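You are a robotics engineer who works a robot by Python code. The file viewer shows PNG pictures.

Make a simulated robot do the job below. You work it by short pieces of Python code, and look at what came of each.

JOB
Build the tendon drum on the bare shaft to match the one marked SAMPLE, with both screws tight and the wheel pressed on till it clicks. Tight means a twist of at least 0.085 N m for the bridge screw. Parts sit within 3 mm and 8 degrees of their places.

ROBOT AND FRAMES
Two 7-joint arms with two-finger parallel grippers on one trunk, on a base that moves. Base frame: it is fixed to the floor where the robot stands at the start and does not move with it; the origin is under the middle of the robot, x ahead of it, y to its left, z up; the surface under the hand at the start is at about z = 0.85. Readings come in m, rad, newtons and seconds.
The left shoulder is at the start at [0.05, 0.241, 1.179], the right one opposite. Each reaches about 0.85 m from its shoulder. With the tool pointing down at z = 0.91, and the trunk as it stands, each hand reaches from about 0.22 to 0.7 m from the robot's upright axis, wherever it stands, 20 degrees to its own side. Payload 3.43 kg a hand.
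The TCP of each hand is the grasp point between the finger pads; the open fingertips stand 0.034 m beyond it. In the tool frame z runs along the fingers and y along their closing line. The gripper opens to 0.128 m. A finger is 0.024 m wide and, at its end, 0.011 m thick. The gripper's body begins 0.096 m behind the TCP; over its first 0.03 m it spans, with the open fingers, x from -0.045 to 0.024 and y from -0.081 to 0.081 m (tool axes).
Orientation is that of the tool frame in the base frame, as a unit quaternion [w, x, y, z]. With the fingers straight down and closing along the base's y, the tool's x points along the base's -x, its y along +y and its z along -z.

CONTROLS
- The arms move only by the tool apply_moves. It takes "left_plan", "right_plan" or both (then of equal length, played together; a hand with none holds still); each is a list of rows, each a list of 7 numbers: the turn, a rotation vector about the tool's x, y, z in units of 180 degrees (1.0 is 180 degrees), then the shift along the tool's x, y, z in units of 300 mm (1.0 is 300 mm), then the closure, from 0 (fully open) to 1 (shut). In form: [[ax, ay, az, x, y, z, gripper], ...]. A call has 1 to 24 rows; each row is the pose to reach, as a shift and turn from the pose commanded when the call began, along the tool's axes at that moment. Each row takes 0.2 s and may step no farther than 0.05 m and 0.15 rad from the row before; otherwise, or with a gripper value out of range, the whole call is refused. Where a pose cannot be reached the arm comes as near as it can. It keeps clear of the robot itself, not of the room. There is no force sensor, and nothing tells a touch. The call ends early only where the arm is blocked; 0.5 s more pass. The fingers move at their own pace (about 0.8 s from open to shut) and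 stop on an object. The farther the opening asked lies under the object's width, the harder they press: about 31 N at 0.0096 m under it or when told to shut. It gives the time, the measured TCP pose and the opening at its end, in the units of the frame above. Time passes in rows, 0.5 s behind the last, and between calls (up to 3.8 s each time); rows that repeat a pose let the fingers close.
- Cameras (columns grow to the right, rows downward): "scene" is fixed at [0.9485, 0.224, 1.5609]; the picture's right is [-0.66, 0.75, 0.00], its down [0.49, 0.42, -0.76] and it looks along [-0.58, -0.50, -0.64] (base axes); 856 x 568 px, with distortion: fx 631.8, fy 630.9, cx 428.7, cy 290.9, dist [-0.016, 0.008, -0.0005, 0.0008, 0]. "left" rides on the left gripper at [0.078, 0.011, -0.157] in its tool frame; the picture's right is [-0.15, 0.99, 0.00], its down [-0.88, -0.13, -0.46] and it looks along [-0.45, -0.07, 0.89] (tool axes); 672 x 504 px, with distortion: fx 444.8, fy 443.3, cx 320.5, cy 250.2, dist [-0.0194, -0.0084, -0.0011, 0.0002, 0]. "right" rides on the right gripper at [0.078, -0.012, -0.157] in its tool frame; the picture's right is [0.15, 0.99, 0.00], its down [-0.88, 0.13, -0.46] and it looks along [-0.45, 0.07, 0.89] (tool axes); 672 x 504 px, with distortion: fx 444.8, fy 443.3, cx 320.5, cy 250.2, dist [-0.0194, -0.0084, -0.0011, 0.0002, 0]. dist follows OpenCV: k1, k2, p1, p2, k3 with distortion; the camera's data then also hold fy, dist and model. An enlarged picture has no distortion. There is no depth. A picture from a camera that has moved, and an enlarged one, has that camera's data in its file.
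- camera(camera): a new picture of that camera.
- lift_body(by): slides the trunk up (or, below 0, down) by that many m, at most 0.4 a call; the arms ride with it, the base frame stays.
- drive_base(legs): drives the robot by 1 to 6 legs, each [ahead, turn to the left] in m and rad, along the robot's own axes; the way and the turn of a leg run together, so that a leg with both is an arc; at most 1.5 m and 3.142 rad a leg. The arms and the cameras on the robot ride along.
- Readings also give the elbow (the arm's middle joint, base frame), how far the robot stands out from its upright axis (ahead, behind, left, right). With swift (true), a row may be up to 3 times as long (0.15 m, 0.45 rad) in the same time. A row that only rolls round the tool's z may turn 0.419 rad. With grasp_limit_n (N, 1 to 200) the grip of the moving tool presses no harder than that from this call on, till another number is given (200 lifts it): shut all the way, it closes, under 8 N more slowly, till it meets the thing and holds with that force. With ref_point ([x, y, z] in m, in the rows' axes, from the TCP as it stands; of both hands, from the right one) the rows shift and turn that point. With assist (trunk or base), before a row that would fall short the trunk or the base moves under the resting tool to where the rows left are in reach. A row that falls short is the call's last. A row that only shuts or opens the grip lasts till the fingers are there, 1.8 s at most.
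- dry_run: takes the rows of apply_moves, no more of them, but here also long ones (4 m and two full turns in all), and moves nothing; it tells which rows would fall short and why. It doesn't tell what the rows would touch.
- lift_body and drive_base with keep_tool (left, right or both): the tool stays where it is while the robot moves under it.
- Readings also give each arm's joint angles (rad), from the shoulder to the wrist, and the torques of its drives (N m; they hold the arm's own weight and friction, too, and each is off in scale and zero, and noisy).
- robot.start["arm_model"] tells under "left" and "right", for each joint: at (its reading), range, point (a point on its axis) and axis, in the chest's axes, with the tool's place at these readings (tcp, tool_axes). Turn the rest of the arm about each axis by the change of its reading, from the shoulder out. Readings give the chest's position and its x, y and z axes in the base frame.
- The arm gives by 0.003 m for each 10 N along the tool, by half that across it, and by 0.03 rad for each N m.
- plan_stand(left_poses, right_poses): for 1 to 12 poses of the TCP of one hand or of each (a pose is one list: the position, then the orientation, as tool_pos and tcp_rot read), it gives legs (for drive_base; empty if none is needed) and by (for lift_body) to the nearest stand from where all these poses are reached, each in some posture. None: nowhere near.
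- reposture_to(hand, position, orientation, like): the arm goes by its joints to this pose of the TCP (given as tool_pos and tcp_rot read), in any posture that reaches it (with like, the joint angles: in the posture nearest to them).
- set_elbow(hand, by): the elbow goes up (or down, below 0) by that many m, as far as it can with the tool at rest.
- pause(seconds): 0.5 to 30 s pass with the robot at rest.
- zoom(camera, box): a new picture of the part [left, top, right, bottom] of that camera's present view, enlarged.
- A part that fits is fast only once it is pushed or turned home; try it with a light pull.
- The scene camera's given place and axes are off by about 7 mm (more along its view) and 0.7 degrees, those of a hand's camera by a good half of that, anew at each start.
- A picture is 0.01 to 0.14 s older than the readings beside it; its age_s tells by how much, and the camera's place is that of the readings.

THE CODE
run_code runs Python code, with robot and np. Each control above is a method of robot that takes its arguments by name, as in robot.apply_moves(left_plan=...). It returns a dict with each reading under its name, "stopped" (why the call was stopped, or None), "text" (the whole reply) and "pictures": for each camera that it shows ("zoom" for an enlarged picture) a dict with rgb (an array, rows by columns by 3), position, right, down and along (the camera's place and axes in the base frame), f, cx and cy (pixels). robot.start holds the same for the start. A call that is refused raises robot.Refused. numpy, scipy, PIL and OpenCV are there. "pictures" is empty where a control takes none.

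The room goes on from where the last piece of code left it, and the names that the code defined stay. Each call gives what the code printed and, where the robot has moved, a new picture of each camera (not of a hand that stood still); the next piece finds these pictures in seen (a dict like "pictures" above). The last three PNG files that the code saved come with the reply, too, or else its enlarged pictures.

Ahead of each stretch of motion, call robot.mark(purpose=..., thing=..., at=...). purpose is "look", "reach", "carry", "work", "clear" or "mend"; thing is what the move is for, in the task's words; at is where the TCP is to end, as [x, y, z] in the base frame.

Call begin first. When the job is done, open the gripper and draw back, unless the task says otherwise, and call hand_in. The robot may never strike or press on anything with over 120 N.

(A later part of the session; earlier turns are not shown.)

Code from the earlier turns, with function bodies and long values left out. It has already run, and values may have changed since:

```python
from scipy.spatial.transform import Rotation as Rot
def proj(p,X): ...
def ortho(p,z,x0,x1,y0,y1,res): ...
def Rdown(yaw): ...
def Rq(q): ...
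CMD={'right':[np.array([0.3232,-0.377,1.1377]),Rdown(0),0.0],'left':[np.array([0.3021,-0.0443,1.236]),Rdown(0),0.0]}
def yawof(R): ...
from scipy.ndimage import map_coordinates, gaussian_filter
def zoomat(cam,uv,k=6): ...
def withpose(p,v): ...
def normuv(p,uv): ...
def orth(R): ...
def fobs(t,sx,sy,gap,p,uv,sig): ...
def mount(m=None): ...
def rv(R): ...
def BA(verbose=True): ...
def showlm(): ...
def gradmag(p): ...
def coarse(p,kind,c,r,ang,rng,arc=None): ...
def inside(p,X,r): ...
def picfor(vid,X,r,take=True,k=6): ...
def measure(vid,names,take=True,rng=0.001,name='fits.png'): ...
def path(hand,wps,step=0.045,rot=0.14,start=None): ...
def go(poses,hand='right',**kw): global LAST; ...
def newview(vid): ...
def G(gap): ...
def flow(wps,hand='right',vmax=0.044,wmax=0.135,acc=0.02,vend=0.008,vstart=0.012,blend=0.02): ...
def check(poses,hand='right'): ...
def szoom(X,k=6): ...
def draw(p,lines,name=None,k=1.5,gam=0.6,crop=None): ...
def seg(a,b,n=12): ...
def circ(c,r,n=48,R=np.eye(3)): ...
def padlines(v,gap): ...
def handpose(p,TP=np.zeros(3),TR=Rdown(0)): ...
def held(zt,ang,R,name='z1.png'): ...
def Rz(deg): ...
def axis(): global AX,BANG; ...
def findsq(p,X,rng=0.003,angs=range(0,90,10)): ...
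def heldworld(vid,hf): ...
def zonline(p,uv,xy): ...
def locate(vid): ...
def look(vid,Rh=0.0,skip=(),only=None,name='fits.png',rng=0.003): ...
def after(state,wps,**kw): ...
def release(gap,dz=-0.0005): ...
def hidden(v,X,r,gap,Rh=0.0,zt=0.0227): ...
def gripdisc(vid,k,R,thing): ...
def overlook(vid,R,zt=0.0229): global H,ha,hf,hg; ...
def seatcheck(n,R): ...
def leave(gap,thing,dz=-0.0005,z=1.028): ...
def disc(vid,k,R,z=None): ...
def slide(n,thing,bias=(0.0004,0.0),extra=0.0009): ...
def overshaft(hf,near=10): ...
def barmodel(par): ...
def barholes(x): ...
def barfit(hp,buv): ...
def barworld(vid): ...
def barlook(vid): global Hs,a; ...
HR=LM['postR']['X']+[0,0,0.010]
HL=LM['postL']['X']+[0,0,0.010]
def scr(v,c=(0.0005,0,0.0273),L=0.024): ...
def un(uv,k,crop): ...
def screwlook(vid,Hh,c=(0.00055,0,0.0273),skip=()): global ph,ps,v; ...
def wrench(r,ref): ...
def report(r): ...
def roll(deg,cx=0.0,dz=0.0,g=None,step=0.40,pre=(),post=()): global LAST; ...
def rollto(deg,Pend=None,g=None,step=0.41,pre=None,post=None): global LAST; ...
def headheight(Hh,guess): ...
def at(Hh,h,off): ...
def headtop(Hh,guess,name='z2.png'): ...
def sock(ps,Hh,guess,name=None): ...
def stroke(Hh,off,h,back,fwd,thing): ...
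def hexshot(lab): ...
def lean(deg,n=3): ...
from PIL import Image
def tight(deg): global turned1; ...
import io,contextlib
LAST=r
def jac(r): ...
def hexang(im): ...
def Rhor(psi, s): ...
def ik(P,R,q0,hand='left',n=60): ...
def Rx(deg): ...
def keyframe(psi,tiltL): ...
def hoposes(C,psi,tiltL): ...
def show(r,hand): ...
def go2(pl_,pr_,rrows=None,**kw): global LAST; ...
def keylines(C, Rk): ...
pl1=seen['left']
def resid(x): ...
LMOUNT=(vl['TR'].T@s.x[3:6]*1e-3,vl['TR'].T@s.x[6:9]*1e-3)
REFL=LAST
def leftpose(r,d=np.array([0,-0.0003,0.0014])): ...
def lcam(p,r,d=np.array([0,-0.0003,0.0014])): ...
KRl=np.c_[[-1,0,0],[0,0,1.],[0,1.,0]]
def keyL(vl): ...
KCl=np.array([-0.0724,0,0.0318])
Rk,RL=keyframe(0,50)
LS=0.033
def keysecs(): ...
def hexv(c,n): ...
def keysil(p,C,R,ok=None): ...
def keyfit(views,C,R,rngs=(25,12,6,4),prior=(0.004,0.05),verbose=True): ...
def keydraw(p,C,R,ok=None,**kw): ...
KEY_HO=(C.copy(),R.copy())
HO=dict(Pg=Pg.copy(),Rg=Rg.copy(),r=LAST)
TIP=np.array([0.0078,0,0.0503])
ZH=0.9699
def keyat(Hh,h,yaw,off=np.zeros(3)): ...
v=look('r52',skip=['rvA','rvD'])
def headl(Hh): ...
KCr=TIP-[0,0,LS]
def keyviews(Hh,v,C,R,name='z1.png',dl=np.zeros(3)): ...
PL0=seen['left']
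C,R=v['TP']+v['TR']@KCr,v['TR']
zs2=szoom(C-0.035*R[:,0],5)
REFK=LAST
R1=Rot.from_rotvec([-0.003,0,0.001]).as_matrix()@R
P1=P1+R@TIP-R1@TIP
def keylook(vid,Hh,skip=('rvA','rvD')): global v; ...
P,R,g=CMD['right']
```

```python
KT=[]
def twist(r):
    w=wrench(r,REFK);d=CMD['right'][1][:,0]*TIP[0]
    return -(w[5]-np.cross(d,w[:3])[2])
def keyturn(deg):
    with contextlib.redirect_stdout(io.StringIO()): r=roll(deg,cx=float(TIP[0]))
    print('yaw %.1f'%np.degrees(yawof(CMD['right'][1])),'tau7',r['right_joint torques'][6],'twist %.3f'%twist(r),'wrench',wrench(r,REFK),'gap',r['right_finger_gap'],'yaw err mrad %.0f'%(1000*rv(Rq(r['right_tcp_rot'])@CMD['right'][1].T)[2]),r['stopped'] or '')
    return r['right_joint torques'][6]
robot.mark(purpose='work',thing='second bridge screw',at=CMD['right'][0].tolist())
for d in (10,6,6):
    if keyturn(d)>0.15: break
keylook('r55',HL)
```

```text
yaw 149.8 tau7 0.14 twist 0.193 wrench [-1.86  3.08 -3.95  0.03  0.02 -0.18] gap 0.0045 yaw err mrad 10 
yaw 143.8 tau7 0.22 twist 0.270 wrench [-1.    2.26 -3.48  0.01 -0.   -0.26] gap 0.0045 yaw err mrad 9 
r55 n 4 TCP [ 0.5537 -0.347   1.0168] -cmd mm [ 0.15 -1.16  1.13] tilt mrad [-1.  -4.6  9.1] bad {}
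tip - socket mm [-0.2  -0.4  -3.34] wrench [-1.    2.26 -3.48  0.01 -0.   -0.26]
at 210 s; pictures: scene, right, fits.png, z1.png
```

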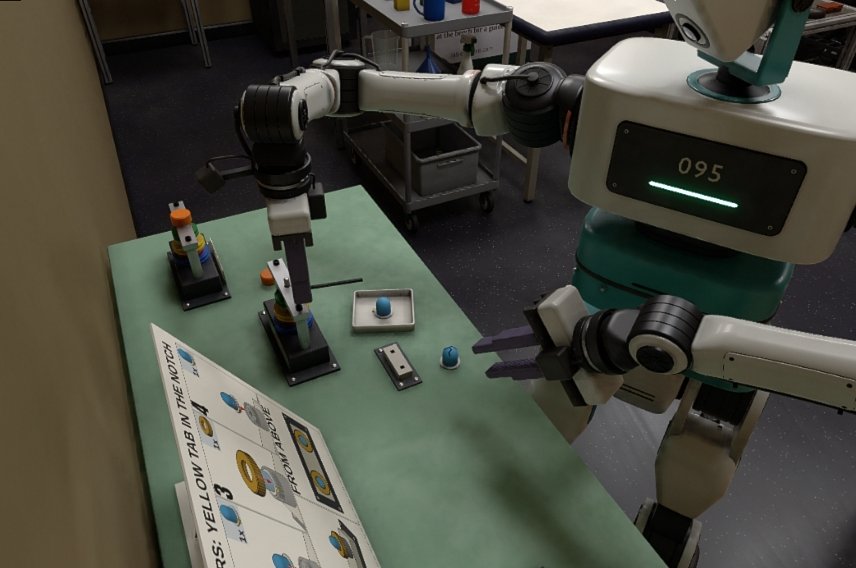

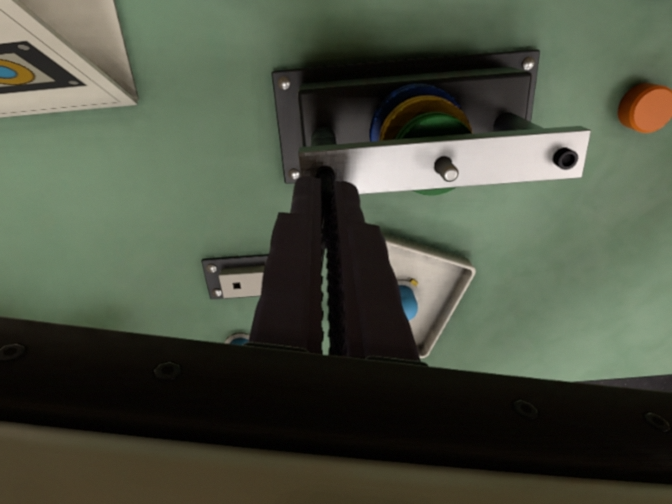

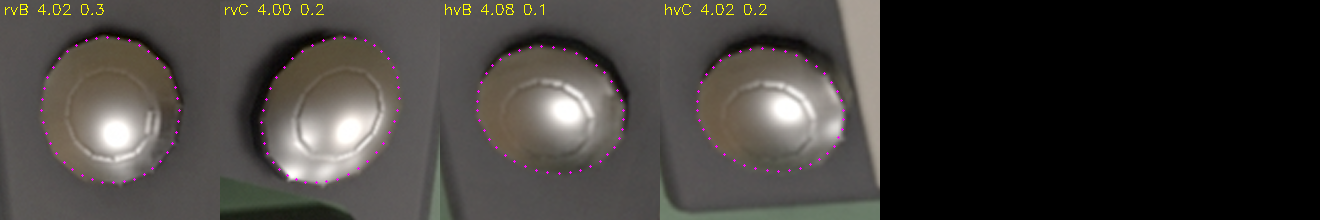

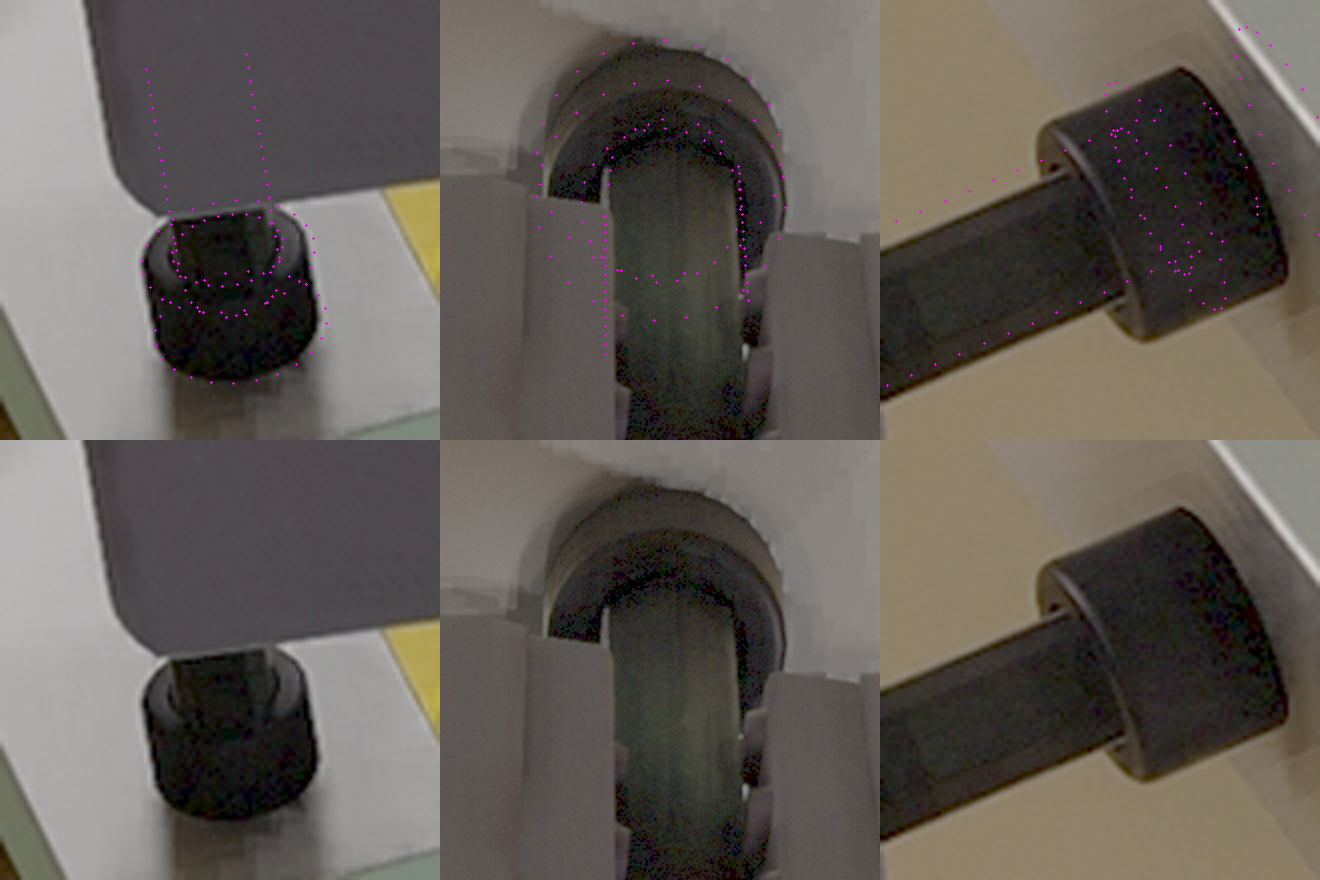

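```python
P,R,g=CMD['right'];T0=P+R@TIP;R1=Rz(4)@R;P1=T0-R1@TIP
Ph,Rh_=keyat(HR,0.003,163.4,np.array([0.0003,-0.0006,-0.0004]))
st=[(P1,R1,g),(P1+[0,0,0.004],R1,g),(P1+[0,0,0.011],R1,g)]
p=st+after(st[-1],[(P1+[0,0,0.034],R1,g),(Ph+[0,0,0.027],Rh_,g),(Ph,Rh_,g)],blend=0.014,vstart=0.012,vend=0.004,vmax=0.035)
print(len(p),check(p),[np.round(P+R@TIP,3) for P,R,g in p])
robot.mark(purpose='carry',thing='hex key to the first bridge screw',at=Ph.tolist())
go(p);REFK=LAST
keylook('r56',HR)
```

```text
11 every row is in reach [array([ 0.56 , -0.351,  0.965]), array([ 0.56 , -0.351,  0.969]), array([ 0.56 , -0.351,  0.976]), array([ 0.56 , -0.351,  0.986]), array([ 0.555, -0.362,  0.999]), array([ 0.544, -0.388,  1.   ]), array([ 0.533, -0.415,  1.   ]), array([ 0.522, -0.442,  1.   ]), array([ 0.516, -0.457,  0.991]), array([ 0.516, -0.458,  0.976]), array([ 0.516, -0.458,  0.973])]
t 212.9 cmd [ 0.508  -0.4555  1.0236] yaw 163.4 err mm [-0.7  0.3  0.4] mrad [-2.  0. -3.] gap 0.0042
  q [1.115, 1.78, -0.944, 1.885, 1.714, -1.716, -2.536] tau [4.7, 4.11, 8.14, -1.05, -0.04, 0.06, -0.06] chest z 1.1824
   ["right joints allow a turn about the tool's z of: [5.585, -0.349]"]
r56 n 7 TCP [ 0.507  -0.4547  1.0236] -cmd mm [-1.05  0.8   0.03] tilt mrad [-0.9 -0.1 -2. ] bad {}
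tip - socket mm [-1.35  1.34  3.44] wrench [0. 0. 0. 0. 0. 0.]
at 213 s; pictures: scene, right, fits.png, z1.png
```

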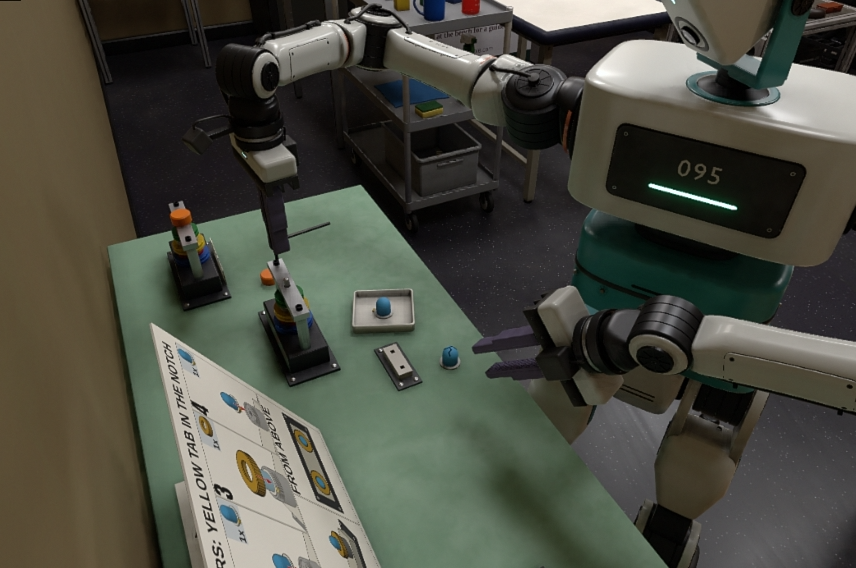

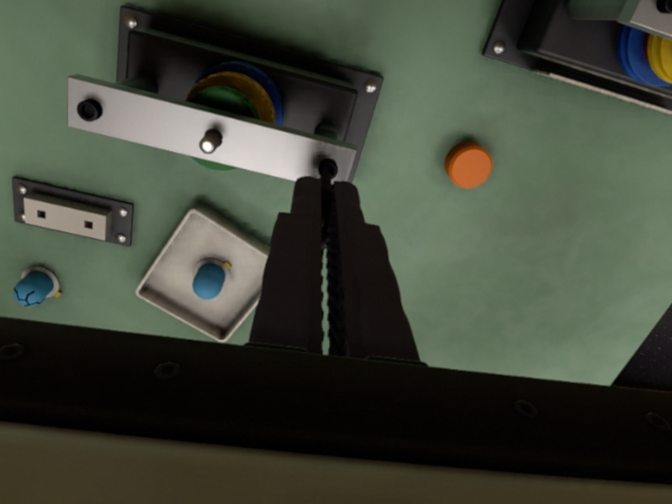

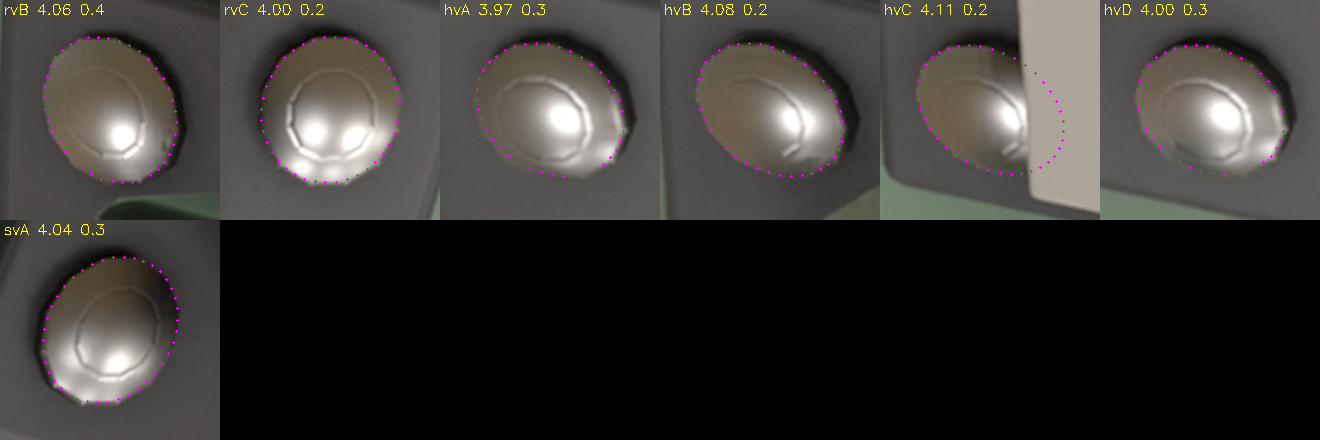

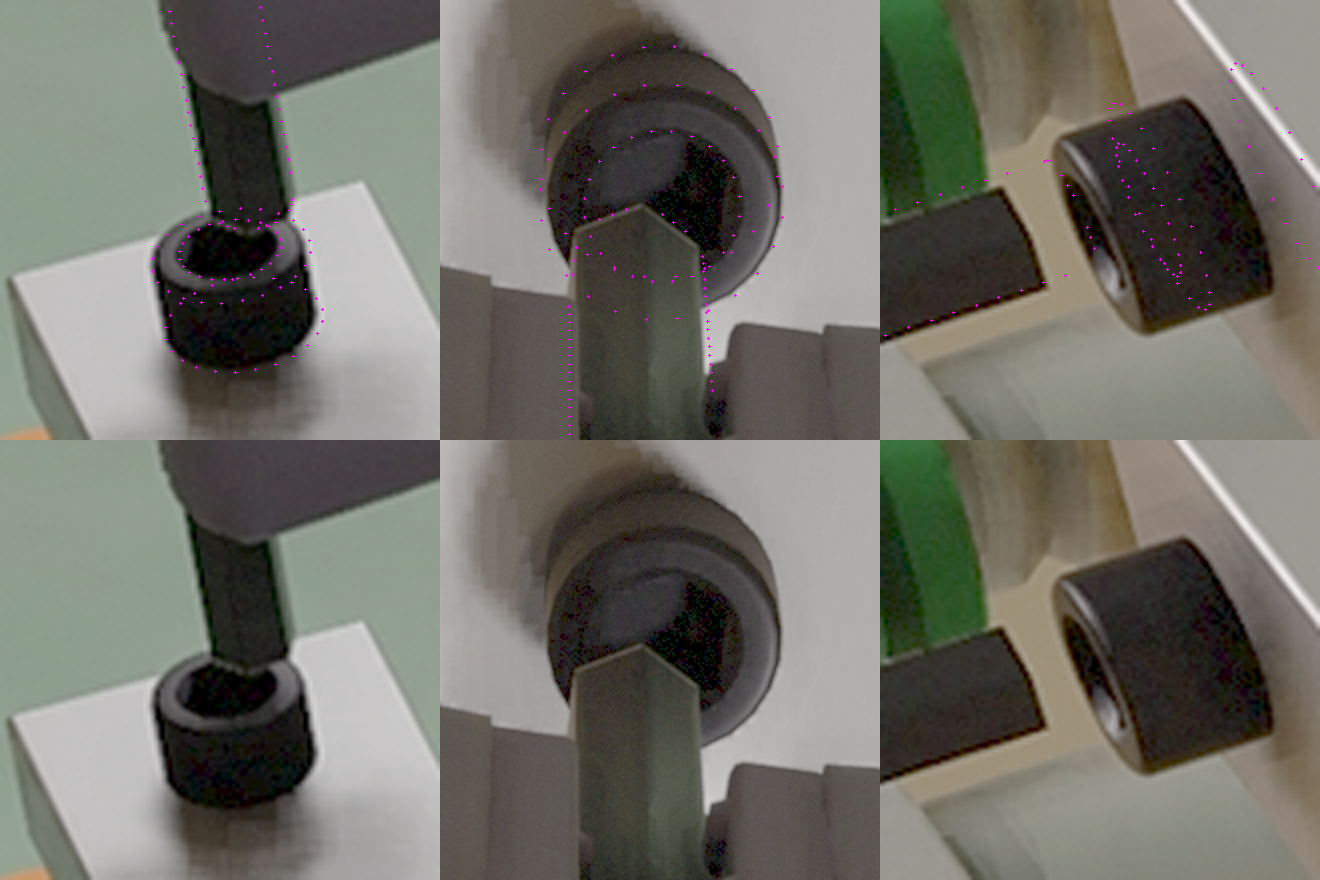

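```python
P,R,g=CMD['right'];P1=P+[0.0013,-0.0012,0]
robot.mark(purpose='work',thing='hex key into the first bridge screw',at=(P1+[0,0,-0.008]).tolist())
go([(P1+[0,0,dz],R,g) for dz in(-0.0008,-0.0022,-0.0037,-0.0052)])
keylook('r57',HR)
```

```text
t 214.1 cmd [ 0.5093 -0.4567  1.0184] yaw 163.4 err mm [-0.8 -0.9 -0.7] mrad [ 1.  4. -1.] gap 0.0042
  q [1.107, 1.778, -0.956, 1.876, 1.709, -1.696, -2.545] tau [4.33, 3.61, 8.25, -1.37, -0.27, 0.11, -0.05] chest z 1.1824
   ["right joints allow a turn about the tool's z of: [5.585, -0.349]"]
r57 n 7 TCP [ 0.509  -0.4566  1.0177] -cmd mm [-0.31  0.05 -0.72] tilt mrad [ 0.2  3.  -2.2] bad {}
tip - socket mm [ 0.53 -0.56 -2.54] wrench [ 0.69 -0.71 -0.87 -0.02  0.03 -0.01]
at 214 s; pictures: scene, right, fits.png, z1.png
```

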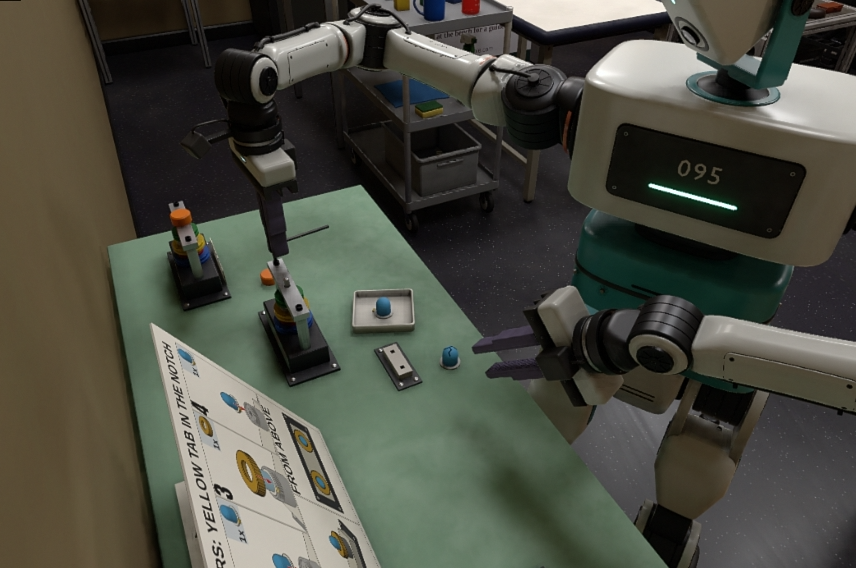

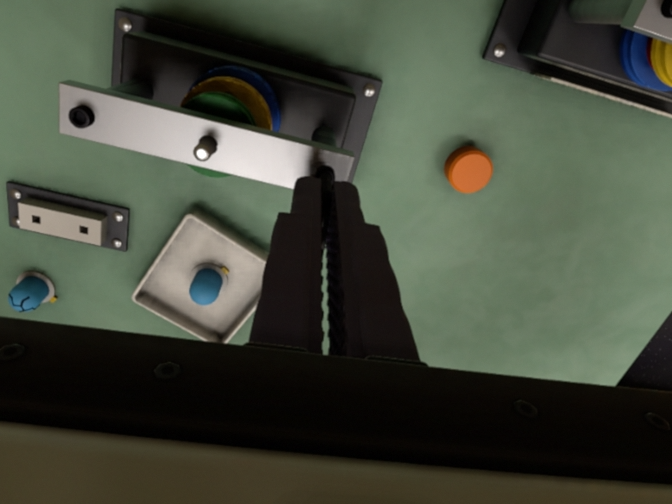

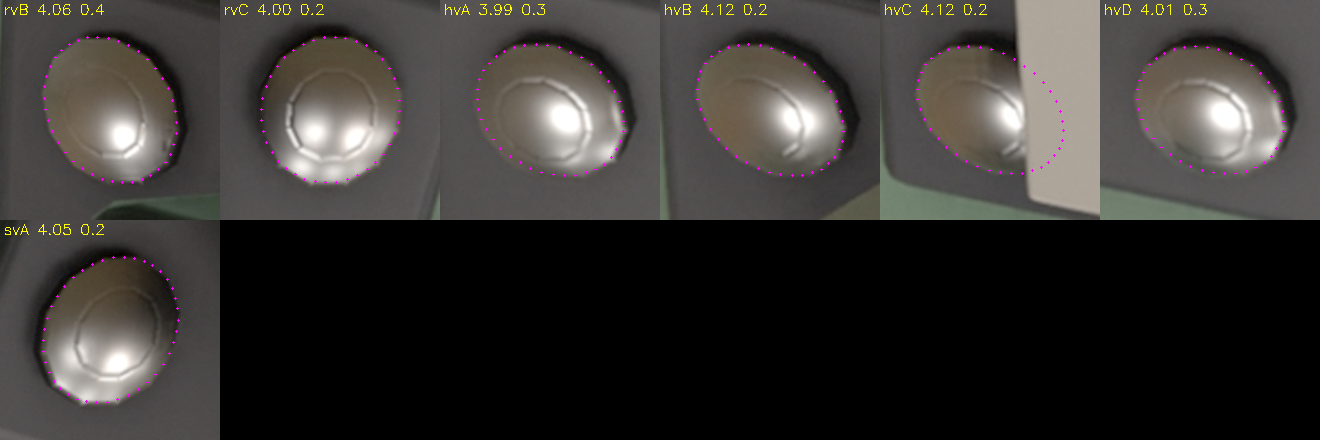

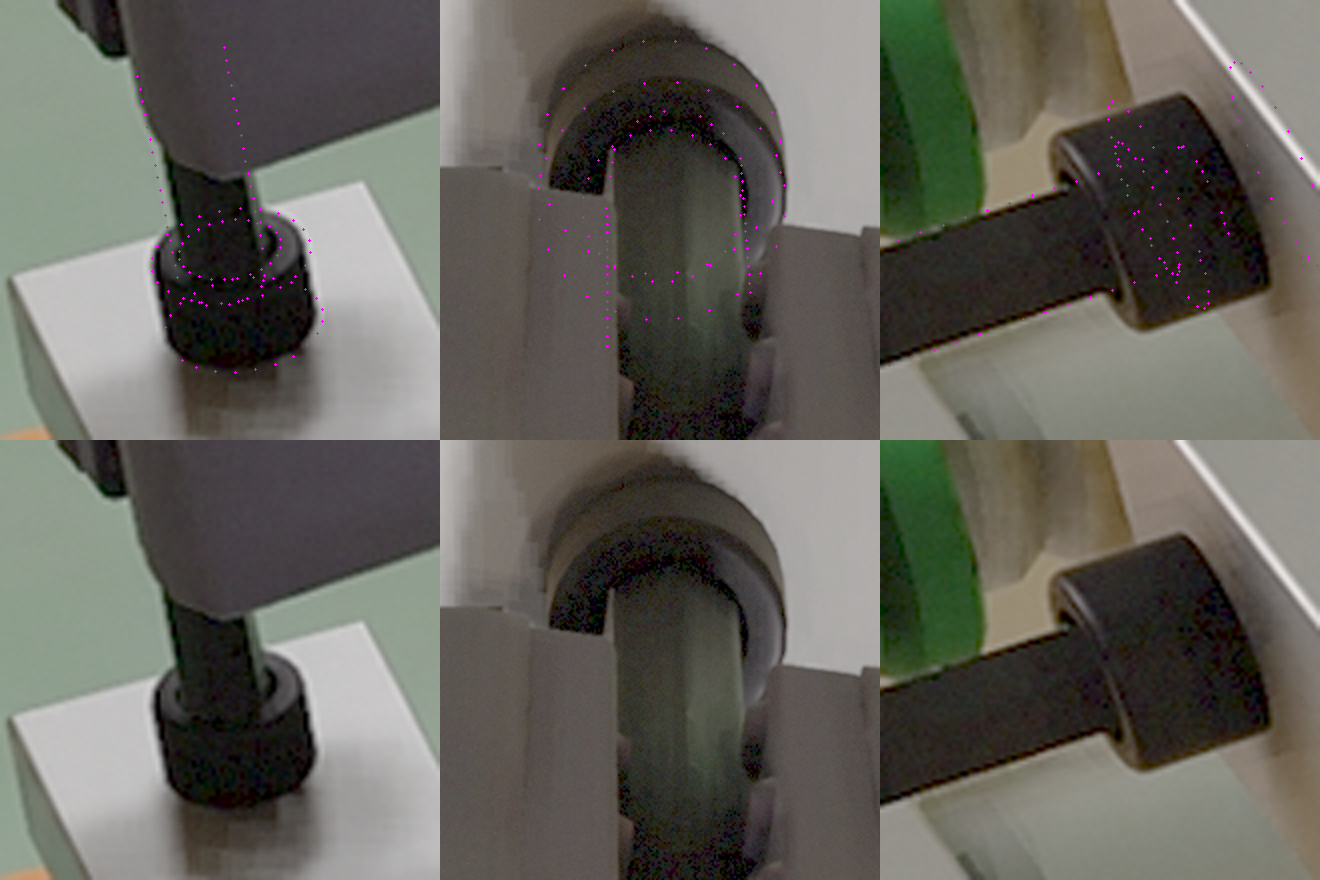

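```python
def sockets(v,which):
    t=[]
    for Hh in which:
        X=Hh+[0,0,0.006];ph=withpose(zoomat('right',proj(withpose(dict(seen['right']),v),X)[0]),v)
        im=ortho(ph,X[2]-0.0005,X[0]-0.007,X[0]+0.007,X[1]-0.007,X[1]+0.007,0.00003)
        t.append((255*np.clip(gaussian_filter(im/255.,(2,2,0))*4,0,1)**0.6).astype('u1')[:460,:460])
    Image.fromarray(np.hstack(t)).save('c.png')
sockets(v,[HL])
P,R,g=CMD['right']
go([(P+[-0.0003,0.0003,-0.0012],R,g)])
robot.mark(purpose='work',thing='first bridge screw',at=CMD['right'][0].tolist())
for d in (10,4,4,4):
    if keyturn(d)>0.145: break
keylook('r58',HR)
```

```text
t 214.6 cmd [ 0.509  -0.4564  1.0172] yaw 163.4 err mm [-0.3  0.3 -0.7] mrad [-2.  2. -1.] gap 0.0042
  q [1.107, 1.78, -0.958, 1.88, 1.709, -1.691, -2.543] tau [4.18, 4.09, 8.29, -1.11, -0.13, 0.11, -0.05] chest z 1.1824
   ["right joints allow a turn about the tool's z of: [5.585, -0.349]"]
yaw 153.4 tau7 0.09 twist 0.162 wrench [ 0.12  1.66 -1.31 -0.02 -0.03 -0.15] gap 0.0042 yaw err mrad 6 
yaw 149.4 tau7 0.17 twist 0.246 wrench [ 1.5   1.51  0.15 -0.02  0.02 -0.23] gap 0.0042 yaw err mrad 8 
r58 n 6 TCP [ 0.5094 -0.4545  1.0167] -cmd mm [-0.43  0.1  -0.55] tilt mrad [-3.5  2.1  8.5] bad {'hvC': array([ 1.65, -2.29])}
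r58 n 5 TCP [ 0.5094 -0.4547  1.0168] -cmd mm [-0.41 -0.02 -0.42] tilt mrad [-2.9  2.2  8.4] bad {}
tip - socket mm [ 0.22 -0.41 -3.43] wrench [ 1.5   1.51  0.15 -0.02  0.02 -0.23]
at 216 s; pictures: scene, right, c.png, fits.png, z1.png
```

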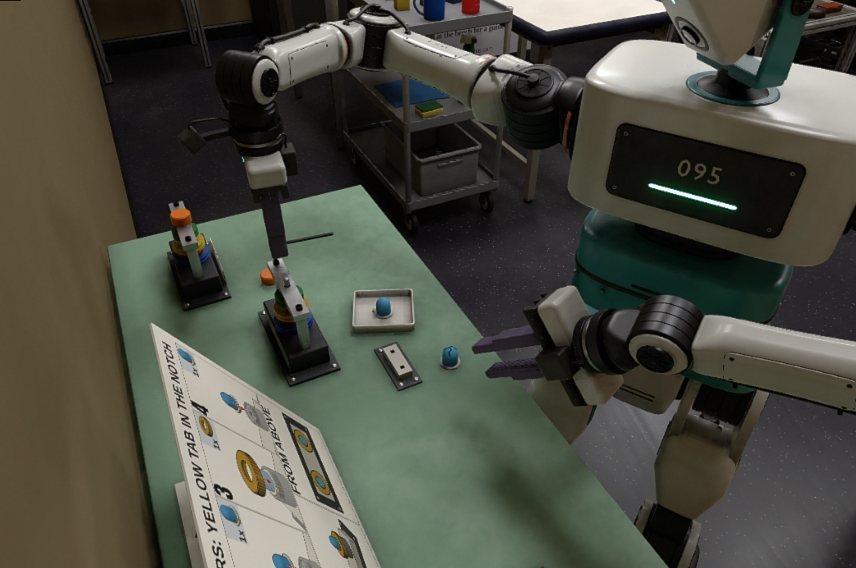

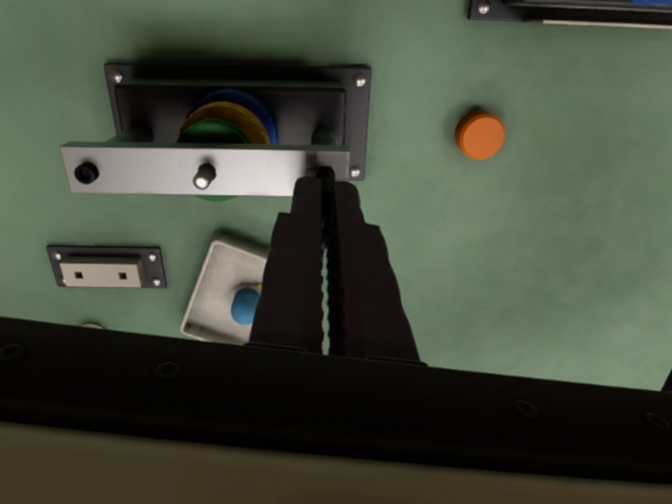

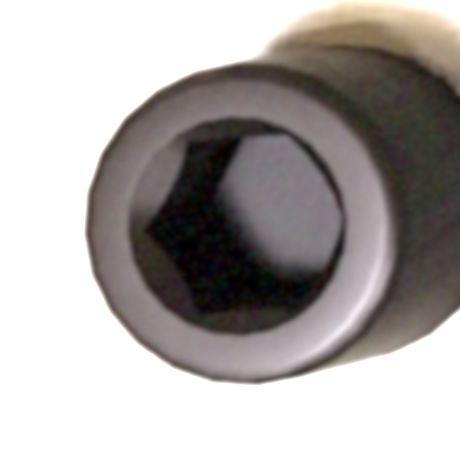

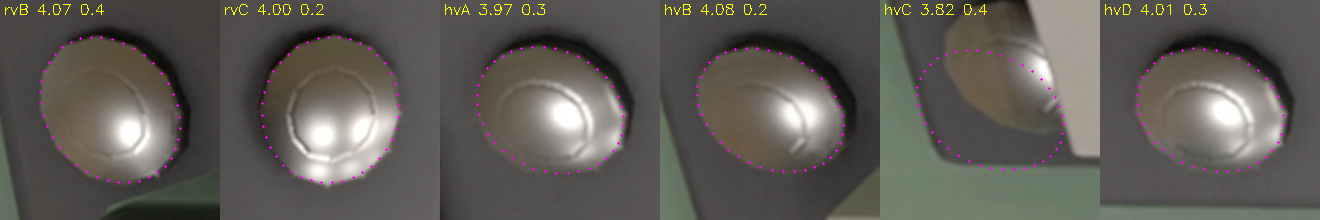

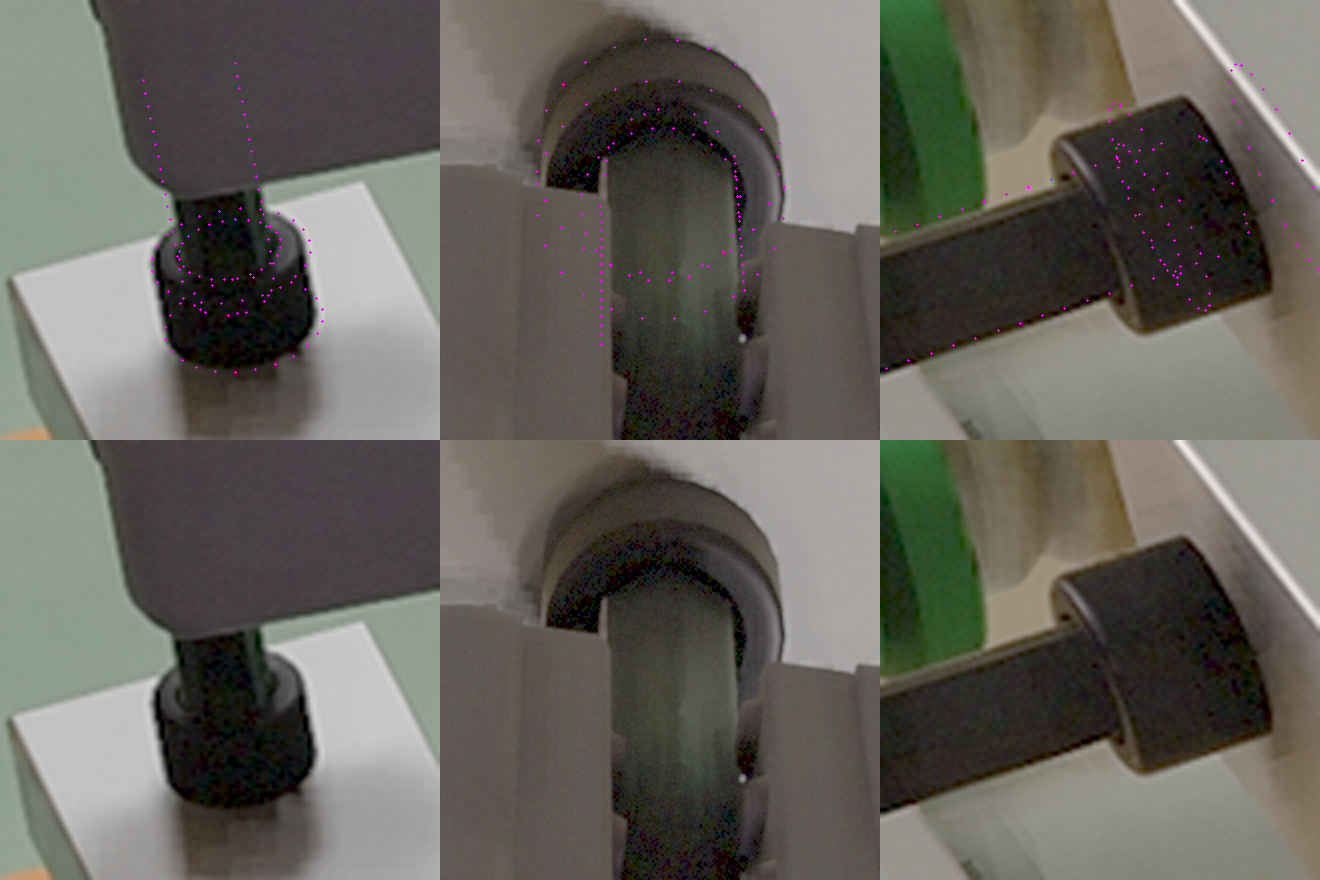

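```python
P,R,g=CMD['right'];T0=P+R@TIP;R1=Rz(4)@R;P1=T0-R1@TIP
Pb=HO['Pg']-0.0012*RL[:,2];Rb=HO['Rg']
st=[(P1,R1,g),(P1+[0,0,0.004],R1,g),(P1+[0,0,0.011],R1,g)]
p=st+after(st[-1],[(P1+[0,0,0.04],R1,g),(np.array([0.515,-0.30,1.055]),Rx(14)@Rdown(np.radians(168)),g),(Pb+[0,-0.04,0.012],Rb,g),(Pb,Rb,g)],blend=0.016,vstart=0.012,vend=0.004)
print(len(p),check(p),[np.round(P+R@TIP,3) for P,R,g in p])
vl=leftpose(LAST)
print('long arm in left tool',[np.round(vl['TR'].T@(P+R@(KCr+[-0.072,0,0])-vl['TP'])*1000,1) for P,R,g in p[-4:]])
robot.mark(purpose='carry',thing='hex key back to the left hand',at=Pb.tolist())
go(p)
vr=dict(TP=np.array(LAST['right_tool_pos'])+[0,0,-0.0004],TR=Rq(LAST['right_tcp_rot']));vl=leftpose(LAST)
C,R=vr['TP']+vr['TR']@KCr,vr['TR']
zs=szoom(C-0.035*R[:,0]+0.005*R[:,2],6);zl=lcam(zoomat('left',[330,255],2.4),LAST)
keydraw(zs,C,R,None,name='a.png',k=1.3,gam=0.5);draw(zl,[C+keysil(zl,C,R)[0]@R.T]+padlines(vl,LAST['left_finger_gap']),name='b.png',k=1.5,gam=0.5)
print('key corner in left tool',np.round(vl['TR'].T@(C-vl['TP'])*1000,2),np.round(rv(KRl.T@vl['TR'].T@R)*1000))
```

```text
15 every row is in reach [array([ 0.517, -0.459,  0.967]), array([ 0.517, -0.459,  0.971]), array([ 0.517, -0.459,  0.978]), array([ 0.517, -0.459,  0.989]), array([ 0.517, -0.444,  1.006]), array([ 0.519, -0.399,  1.006]), array([ 0.521, -0.352,  1.006]), array([ 0.522, -0.306,  1.006]), array([ 0.524, -0.262,  0.995]), array([ 0.526, -0.217,  0.979]), array([ 0.527, -0.173,  0.963]), array([ 0.529, -0.13 ,  0.948]), array([ 0.529, -0.1  ,  0.938]), array([ 0.529, -0.083,  0.933]), array([ 0.529, -0.08 ,  0.932])]
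long arm in left tool [array([  0.4, -44.7,  57. ]), array([ -0.1, -18.4,  41.9]), array([-0.1, -4.2, 32.6]), array([-0.1, -0.9, 30.4])]
t 219.1 cmd [ 0.521  -0.1116  0.971 ] yaw -179.5 err mm [-0.3 -0.7 -1.9] mrad [-0.  2. -4.] gap 0.0042
  q [1.019, 1.34, -1.072, 2.173, 1.876, -1.049, -2.285] tau [8.67, 2.91, 8.09, 0.8, 0.29, 0.57, -0.03] chest z 1.182
   ["right joints allow a turn about the tool's z of: [5.236, -0.698]"]
key corner in left tool [-71.68   0.3   32.39] [-8.  1.  2.]
at 219 s; pictures: scene, right, a.png, b.png
```

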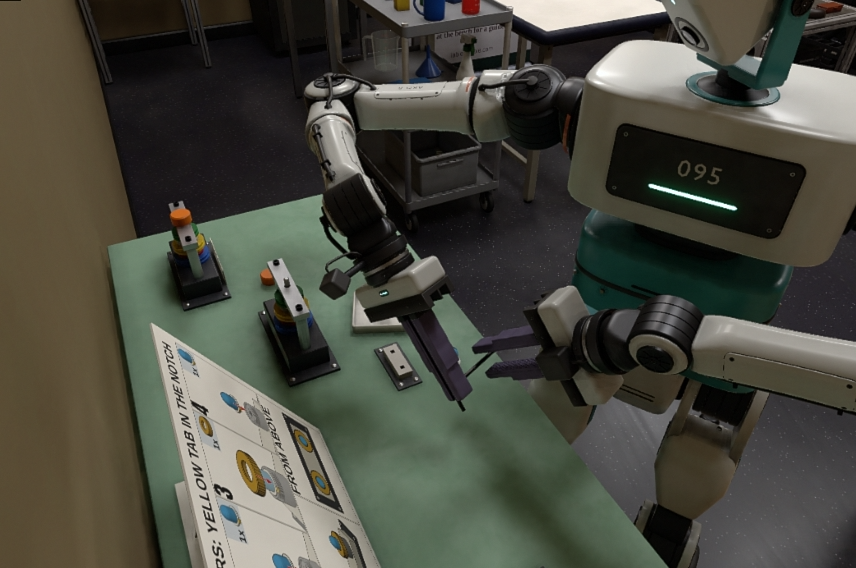

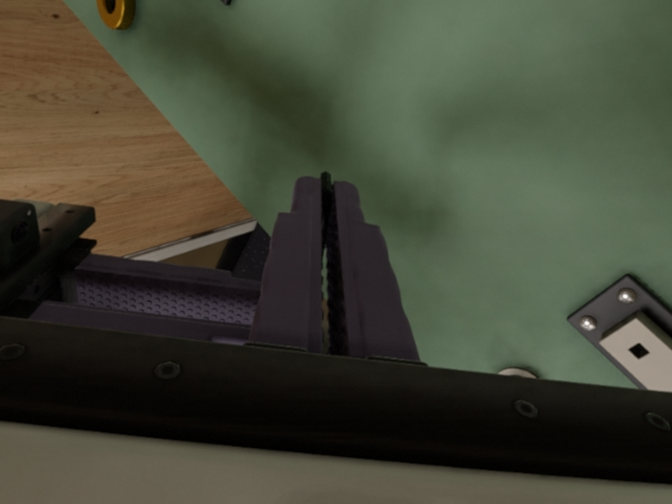

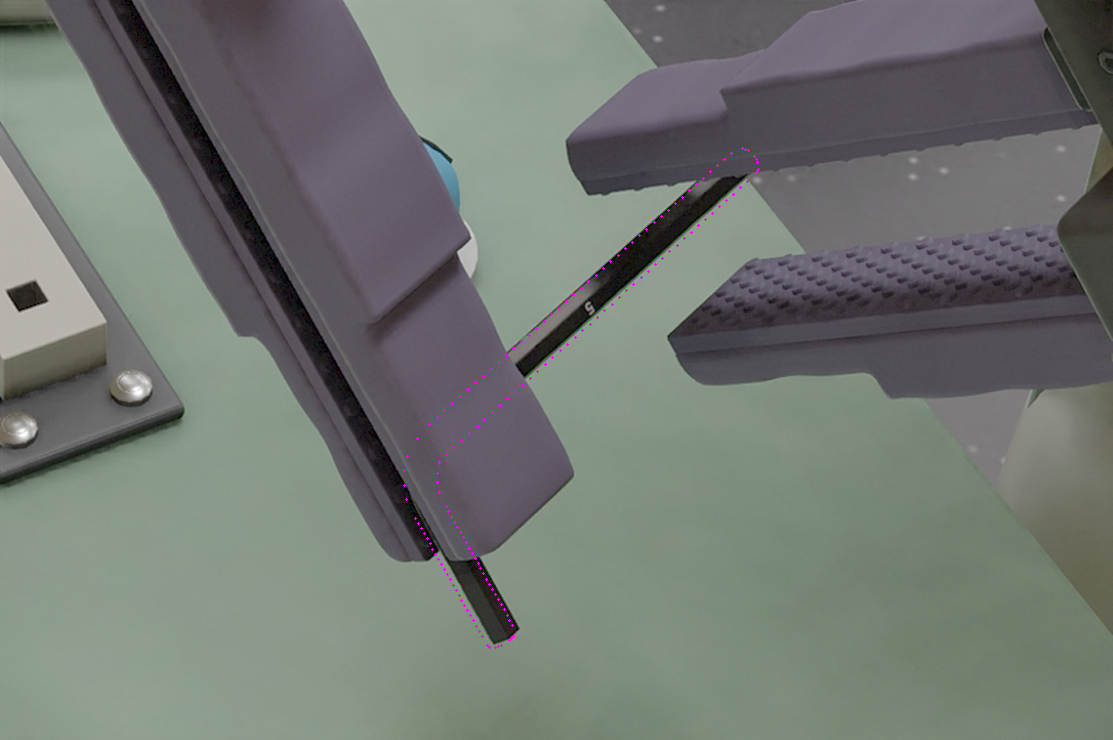

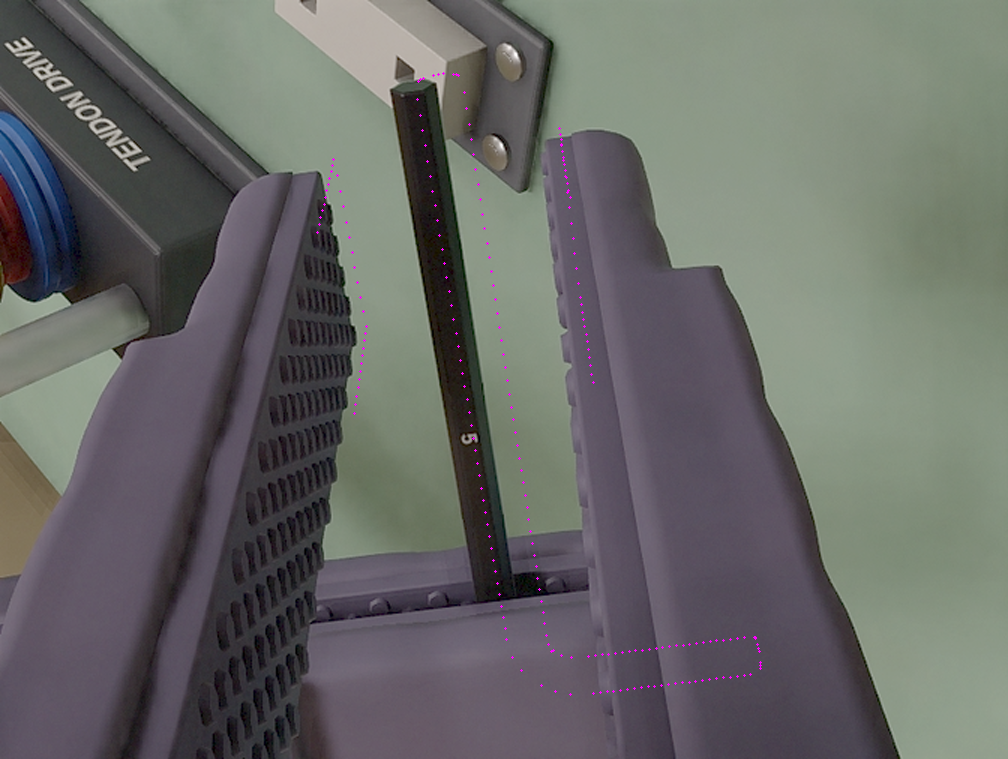

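```python
TRl1=vl['TR'];q0=REFL;TR0=Rq(q0['left_tcp_rot']);TP0=np.array(q0['left_tool_pos'])
mt=TR0.T@(np.array(pl1['position'])-TP0)+LMOUNT[0];mR=Rot.from_rotvec(LMOUNT[1]).as_matrix()@TR0.T@np.c_[pl1['right'],pl1['down'],pl1['along']]
print(mt)
def lhand(p,vl):
    p=dict(p);p['position']=vl['TP']+vl['TR']@mt;p['right'],p['down'],p['along']=(vl['TR']@mR).T;return p
# the left hand's true place, from the key as it was held there
Ck,Rkk=KEY_HO;vl2=dict(TR=vl['TR'],TP=Ck-vl['TR']@KCl);print('left TCP by key - by reading',(vl2['TP']-vl['TP'])*1000)
zl2=lhand(zoomat('left',[320,235],3.5),vl2)
V=[(zs,lambda q:(-0.075<q[0]<-0.032) or q[2]>0.024),(zl2,lambda q:q[0]<-0.025)]
C2,R2=keyfit(V,C,R,prior=(0.002,0.01))
print('key corner in left tool',np.round(vl2['TR'].T@(C2-vl2['TP'])*1000,2),'grip point',np.round(vl2['TR'].T@(C2-0.072*R2[:,0]-vl2['TP'])*1000,2),np.round(rv(KRl.T@vl2['TR'].T@R2)*1000))
draw(zs,[C2+keysil(zs,C2,R2)[0]@R2.T]+padlines(vl2,LAST['left_finger_gap']),name='a.png',k=1.3,gam=0.5)
draw(zl2,[C2+keysil(zl2,C2,R2)[0]@R2.T]+padlines(vl2,LAST['left_finger_gap']),name='b.png',k=1.5,gam=0.5);
```

```text
[ 0.0773  0.0143 -0.1551]
left TCP by key - by reading [-1.0963  0.6337  0.1194]
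key shift mm [-2.28 -1.4  -1.22] mrad [-112.    3.   -2.] median px 0.31 sd [ 0.08  0.34  0.08 10.42  1.3   5.84]
key corner in left tool [-70.49  -1.22  31.54] grip point [ 1.51 -0.94 31.53] [-120.    4.    0.]
at 219 s; pictures: a.png, b.png
```

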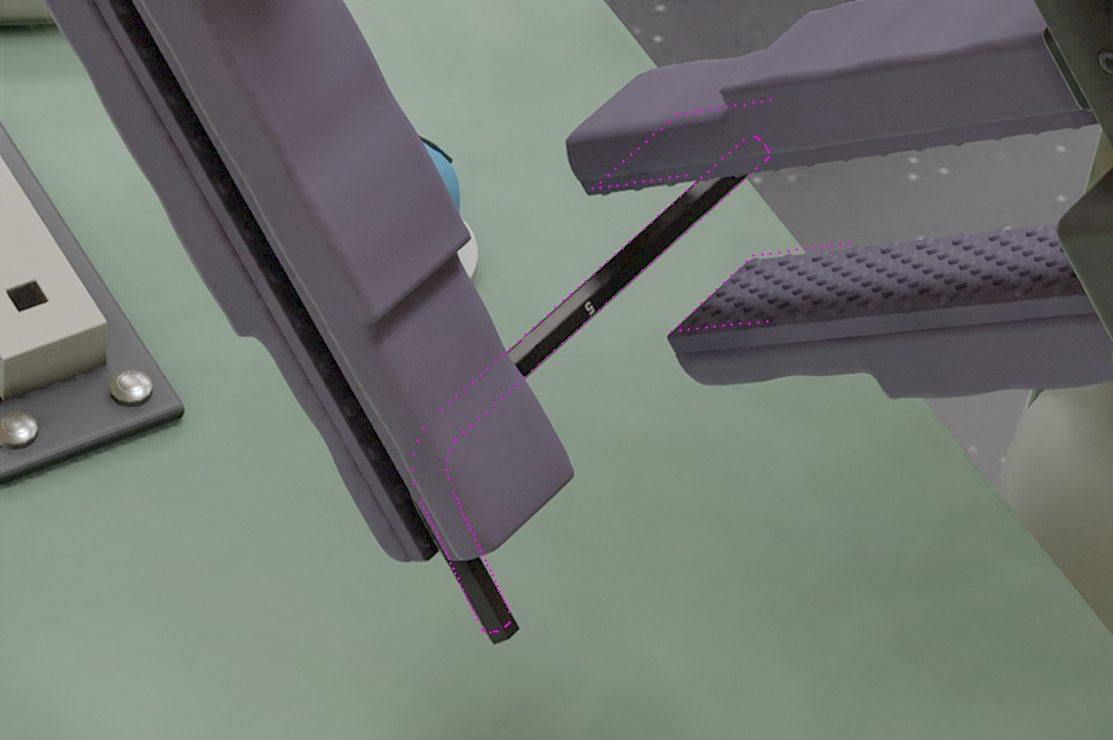

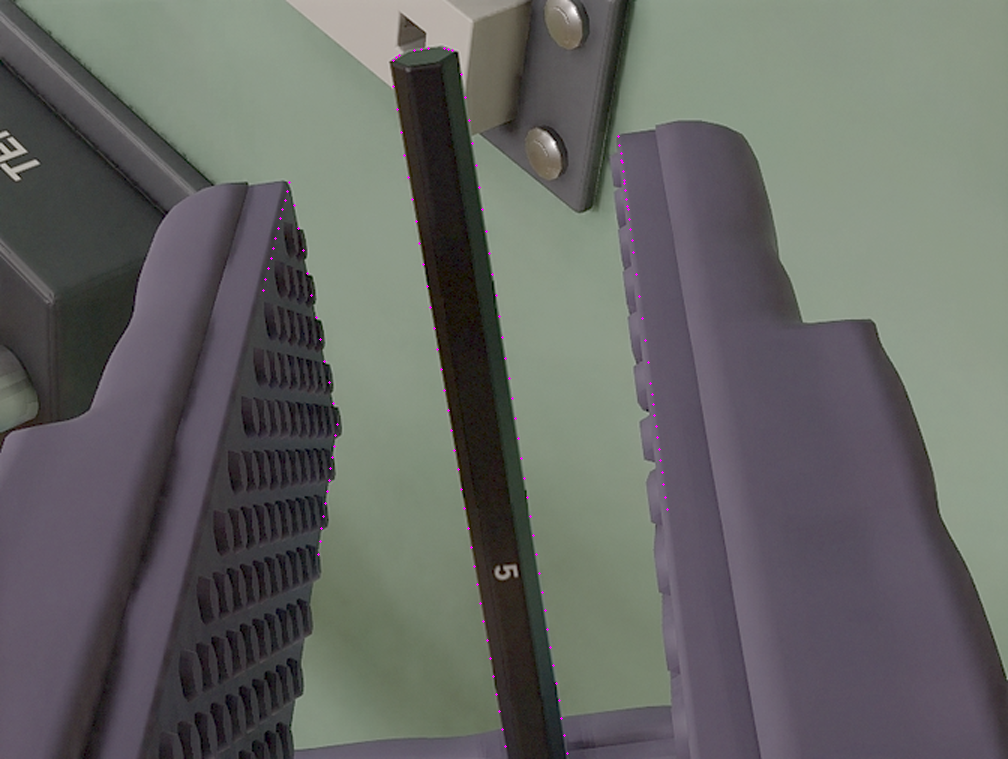

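```python
Pl,Rl,gl=CMD['left'];Pl2=Pl+Rl@[0,-0.0008,0.0010]
robot.mark(purpose='reach',thing='hex key',at=Pl2.tolist())
go([(Pl2,Rl,G(0.018)),(Pl2,Rl,1.0)],'left');show(LAST,'right')
vl2=dict(TR=Rq(LAST['left_tcp_rot']),TP=leftpose(LAST)['TP']+[0,0.0006,0.0001])
zs=szoom(C-0.035*R[:,0]+0.005*R[:,2],6);zl2=lhand(zoomat('left',[316,215],4),vl2)
draw(zs,padlines(vl2,LAST['left_finger_gap']),name='a.png',k=1.3,gam=0.5)
draw(zl2,padlines(vl2,LAST['left_finger_gap']),name='b.png',k=1.4,gam=0.45);
```

```text
t 220.0 cmd [ 0.4576 -0.0769  0.9754] yaw -0.0 err mm [-1.1  0.1  0.4] mrad [-1. -4.  2.] gap 0.0047
  q [1.623, 0.344, -1.806, 1.972, -1.426, 0.487, -1.812] tau [11.55, 0.65, 7.22, 0.34, 0.12, -0.75, 0.1] chest z 1.182
   ["left joints allow a turn about the tool's z of: [1.222, -6.283]"]
right t 220.0 cmd [ 0.521  -0.1116  0.971 ] err mm [-0.4 -0.9 -1.9] mrad [-0.  3. -1.] gap 0.0042
  q [1.019, 1.34, -1.072, 2.171, 1.878, -1.049, -2.286] tau [9.01, 2.75, 8.25, 0.61, 0.24, 0.52, -0.04] elbow [0.3333, -0.4981, 1.1427] chest z 1.182
at 220 s; pictures: scene, left, a.png, b.png
```

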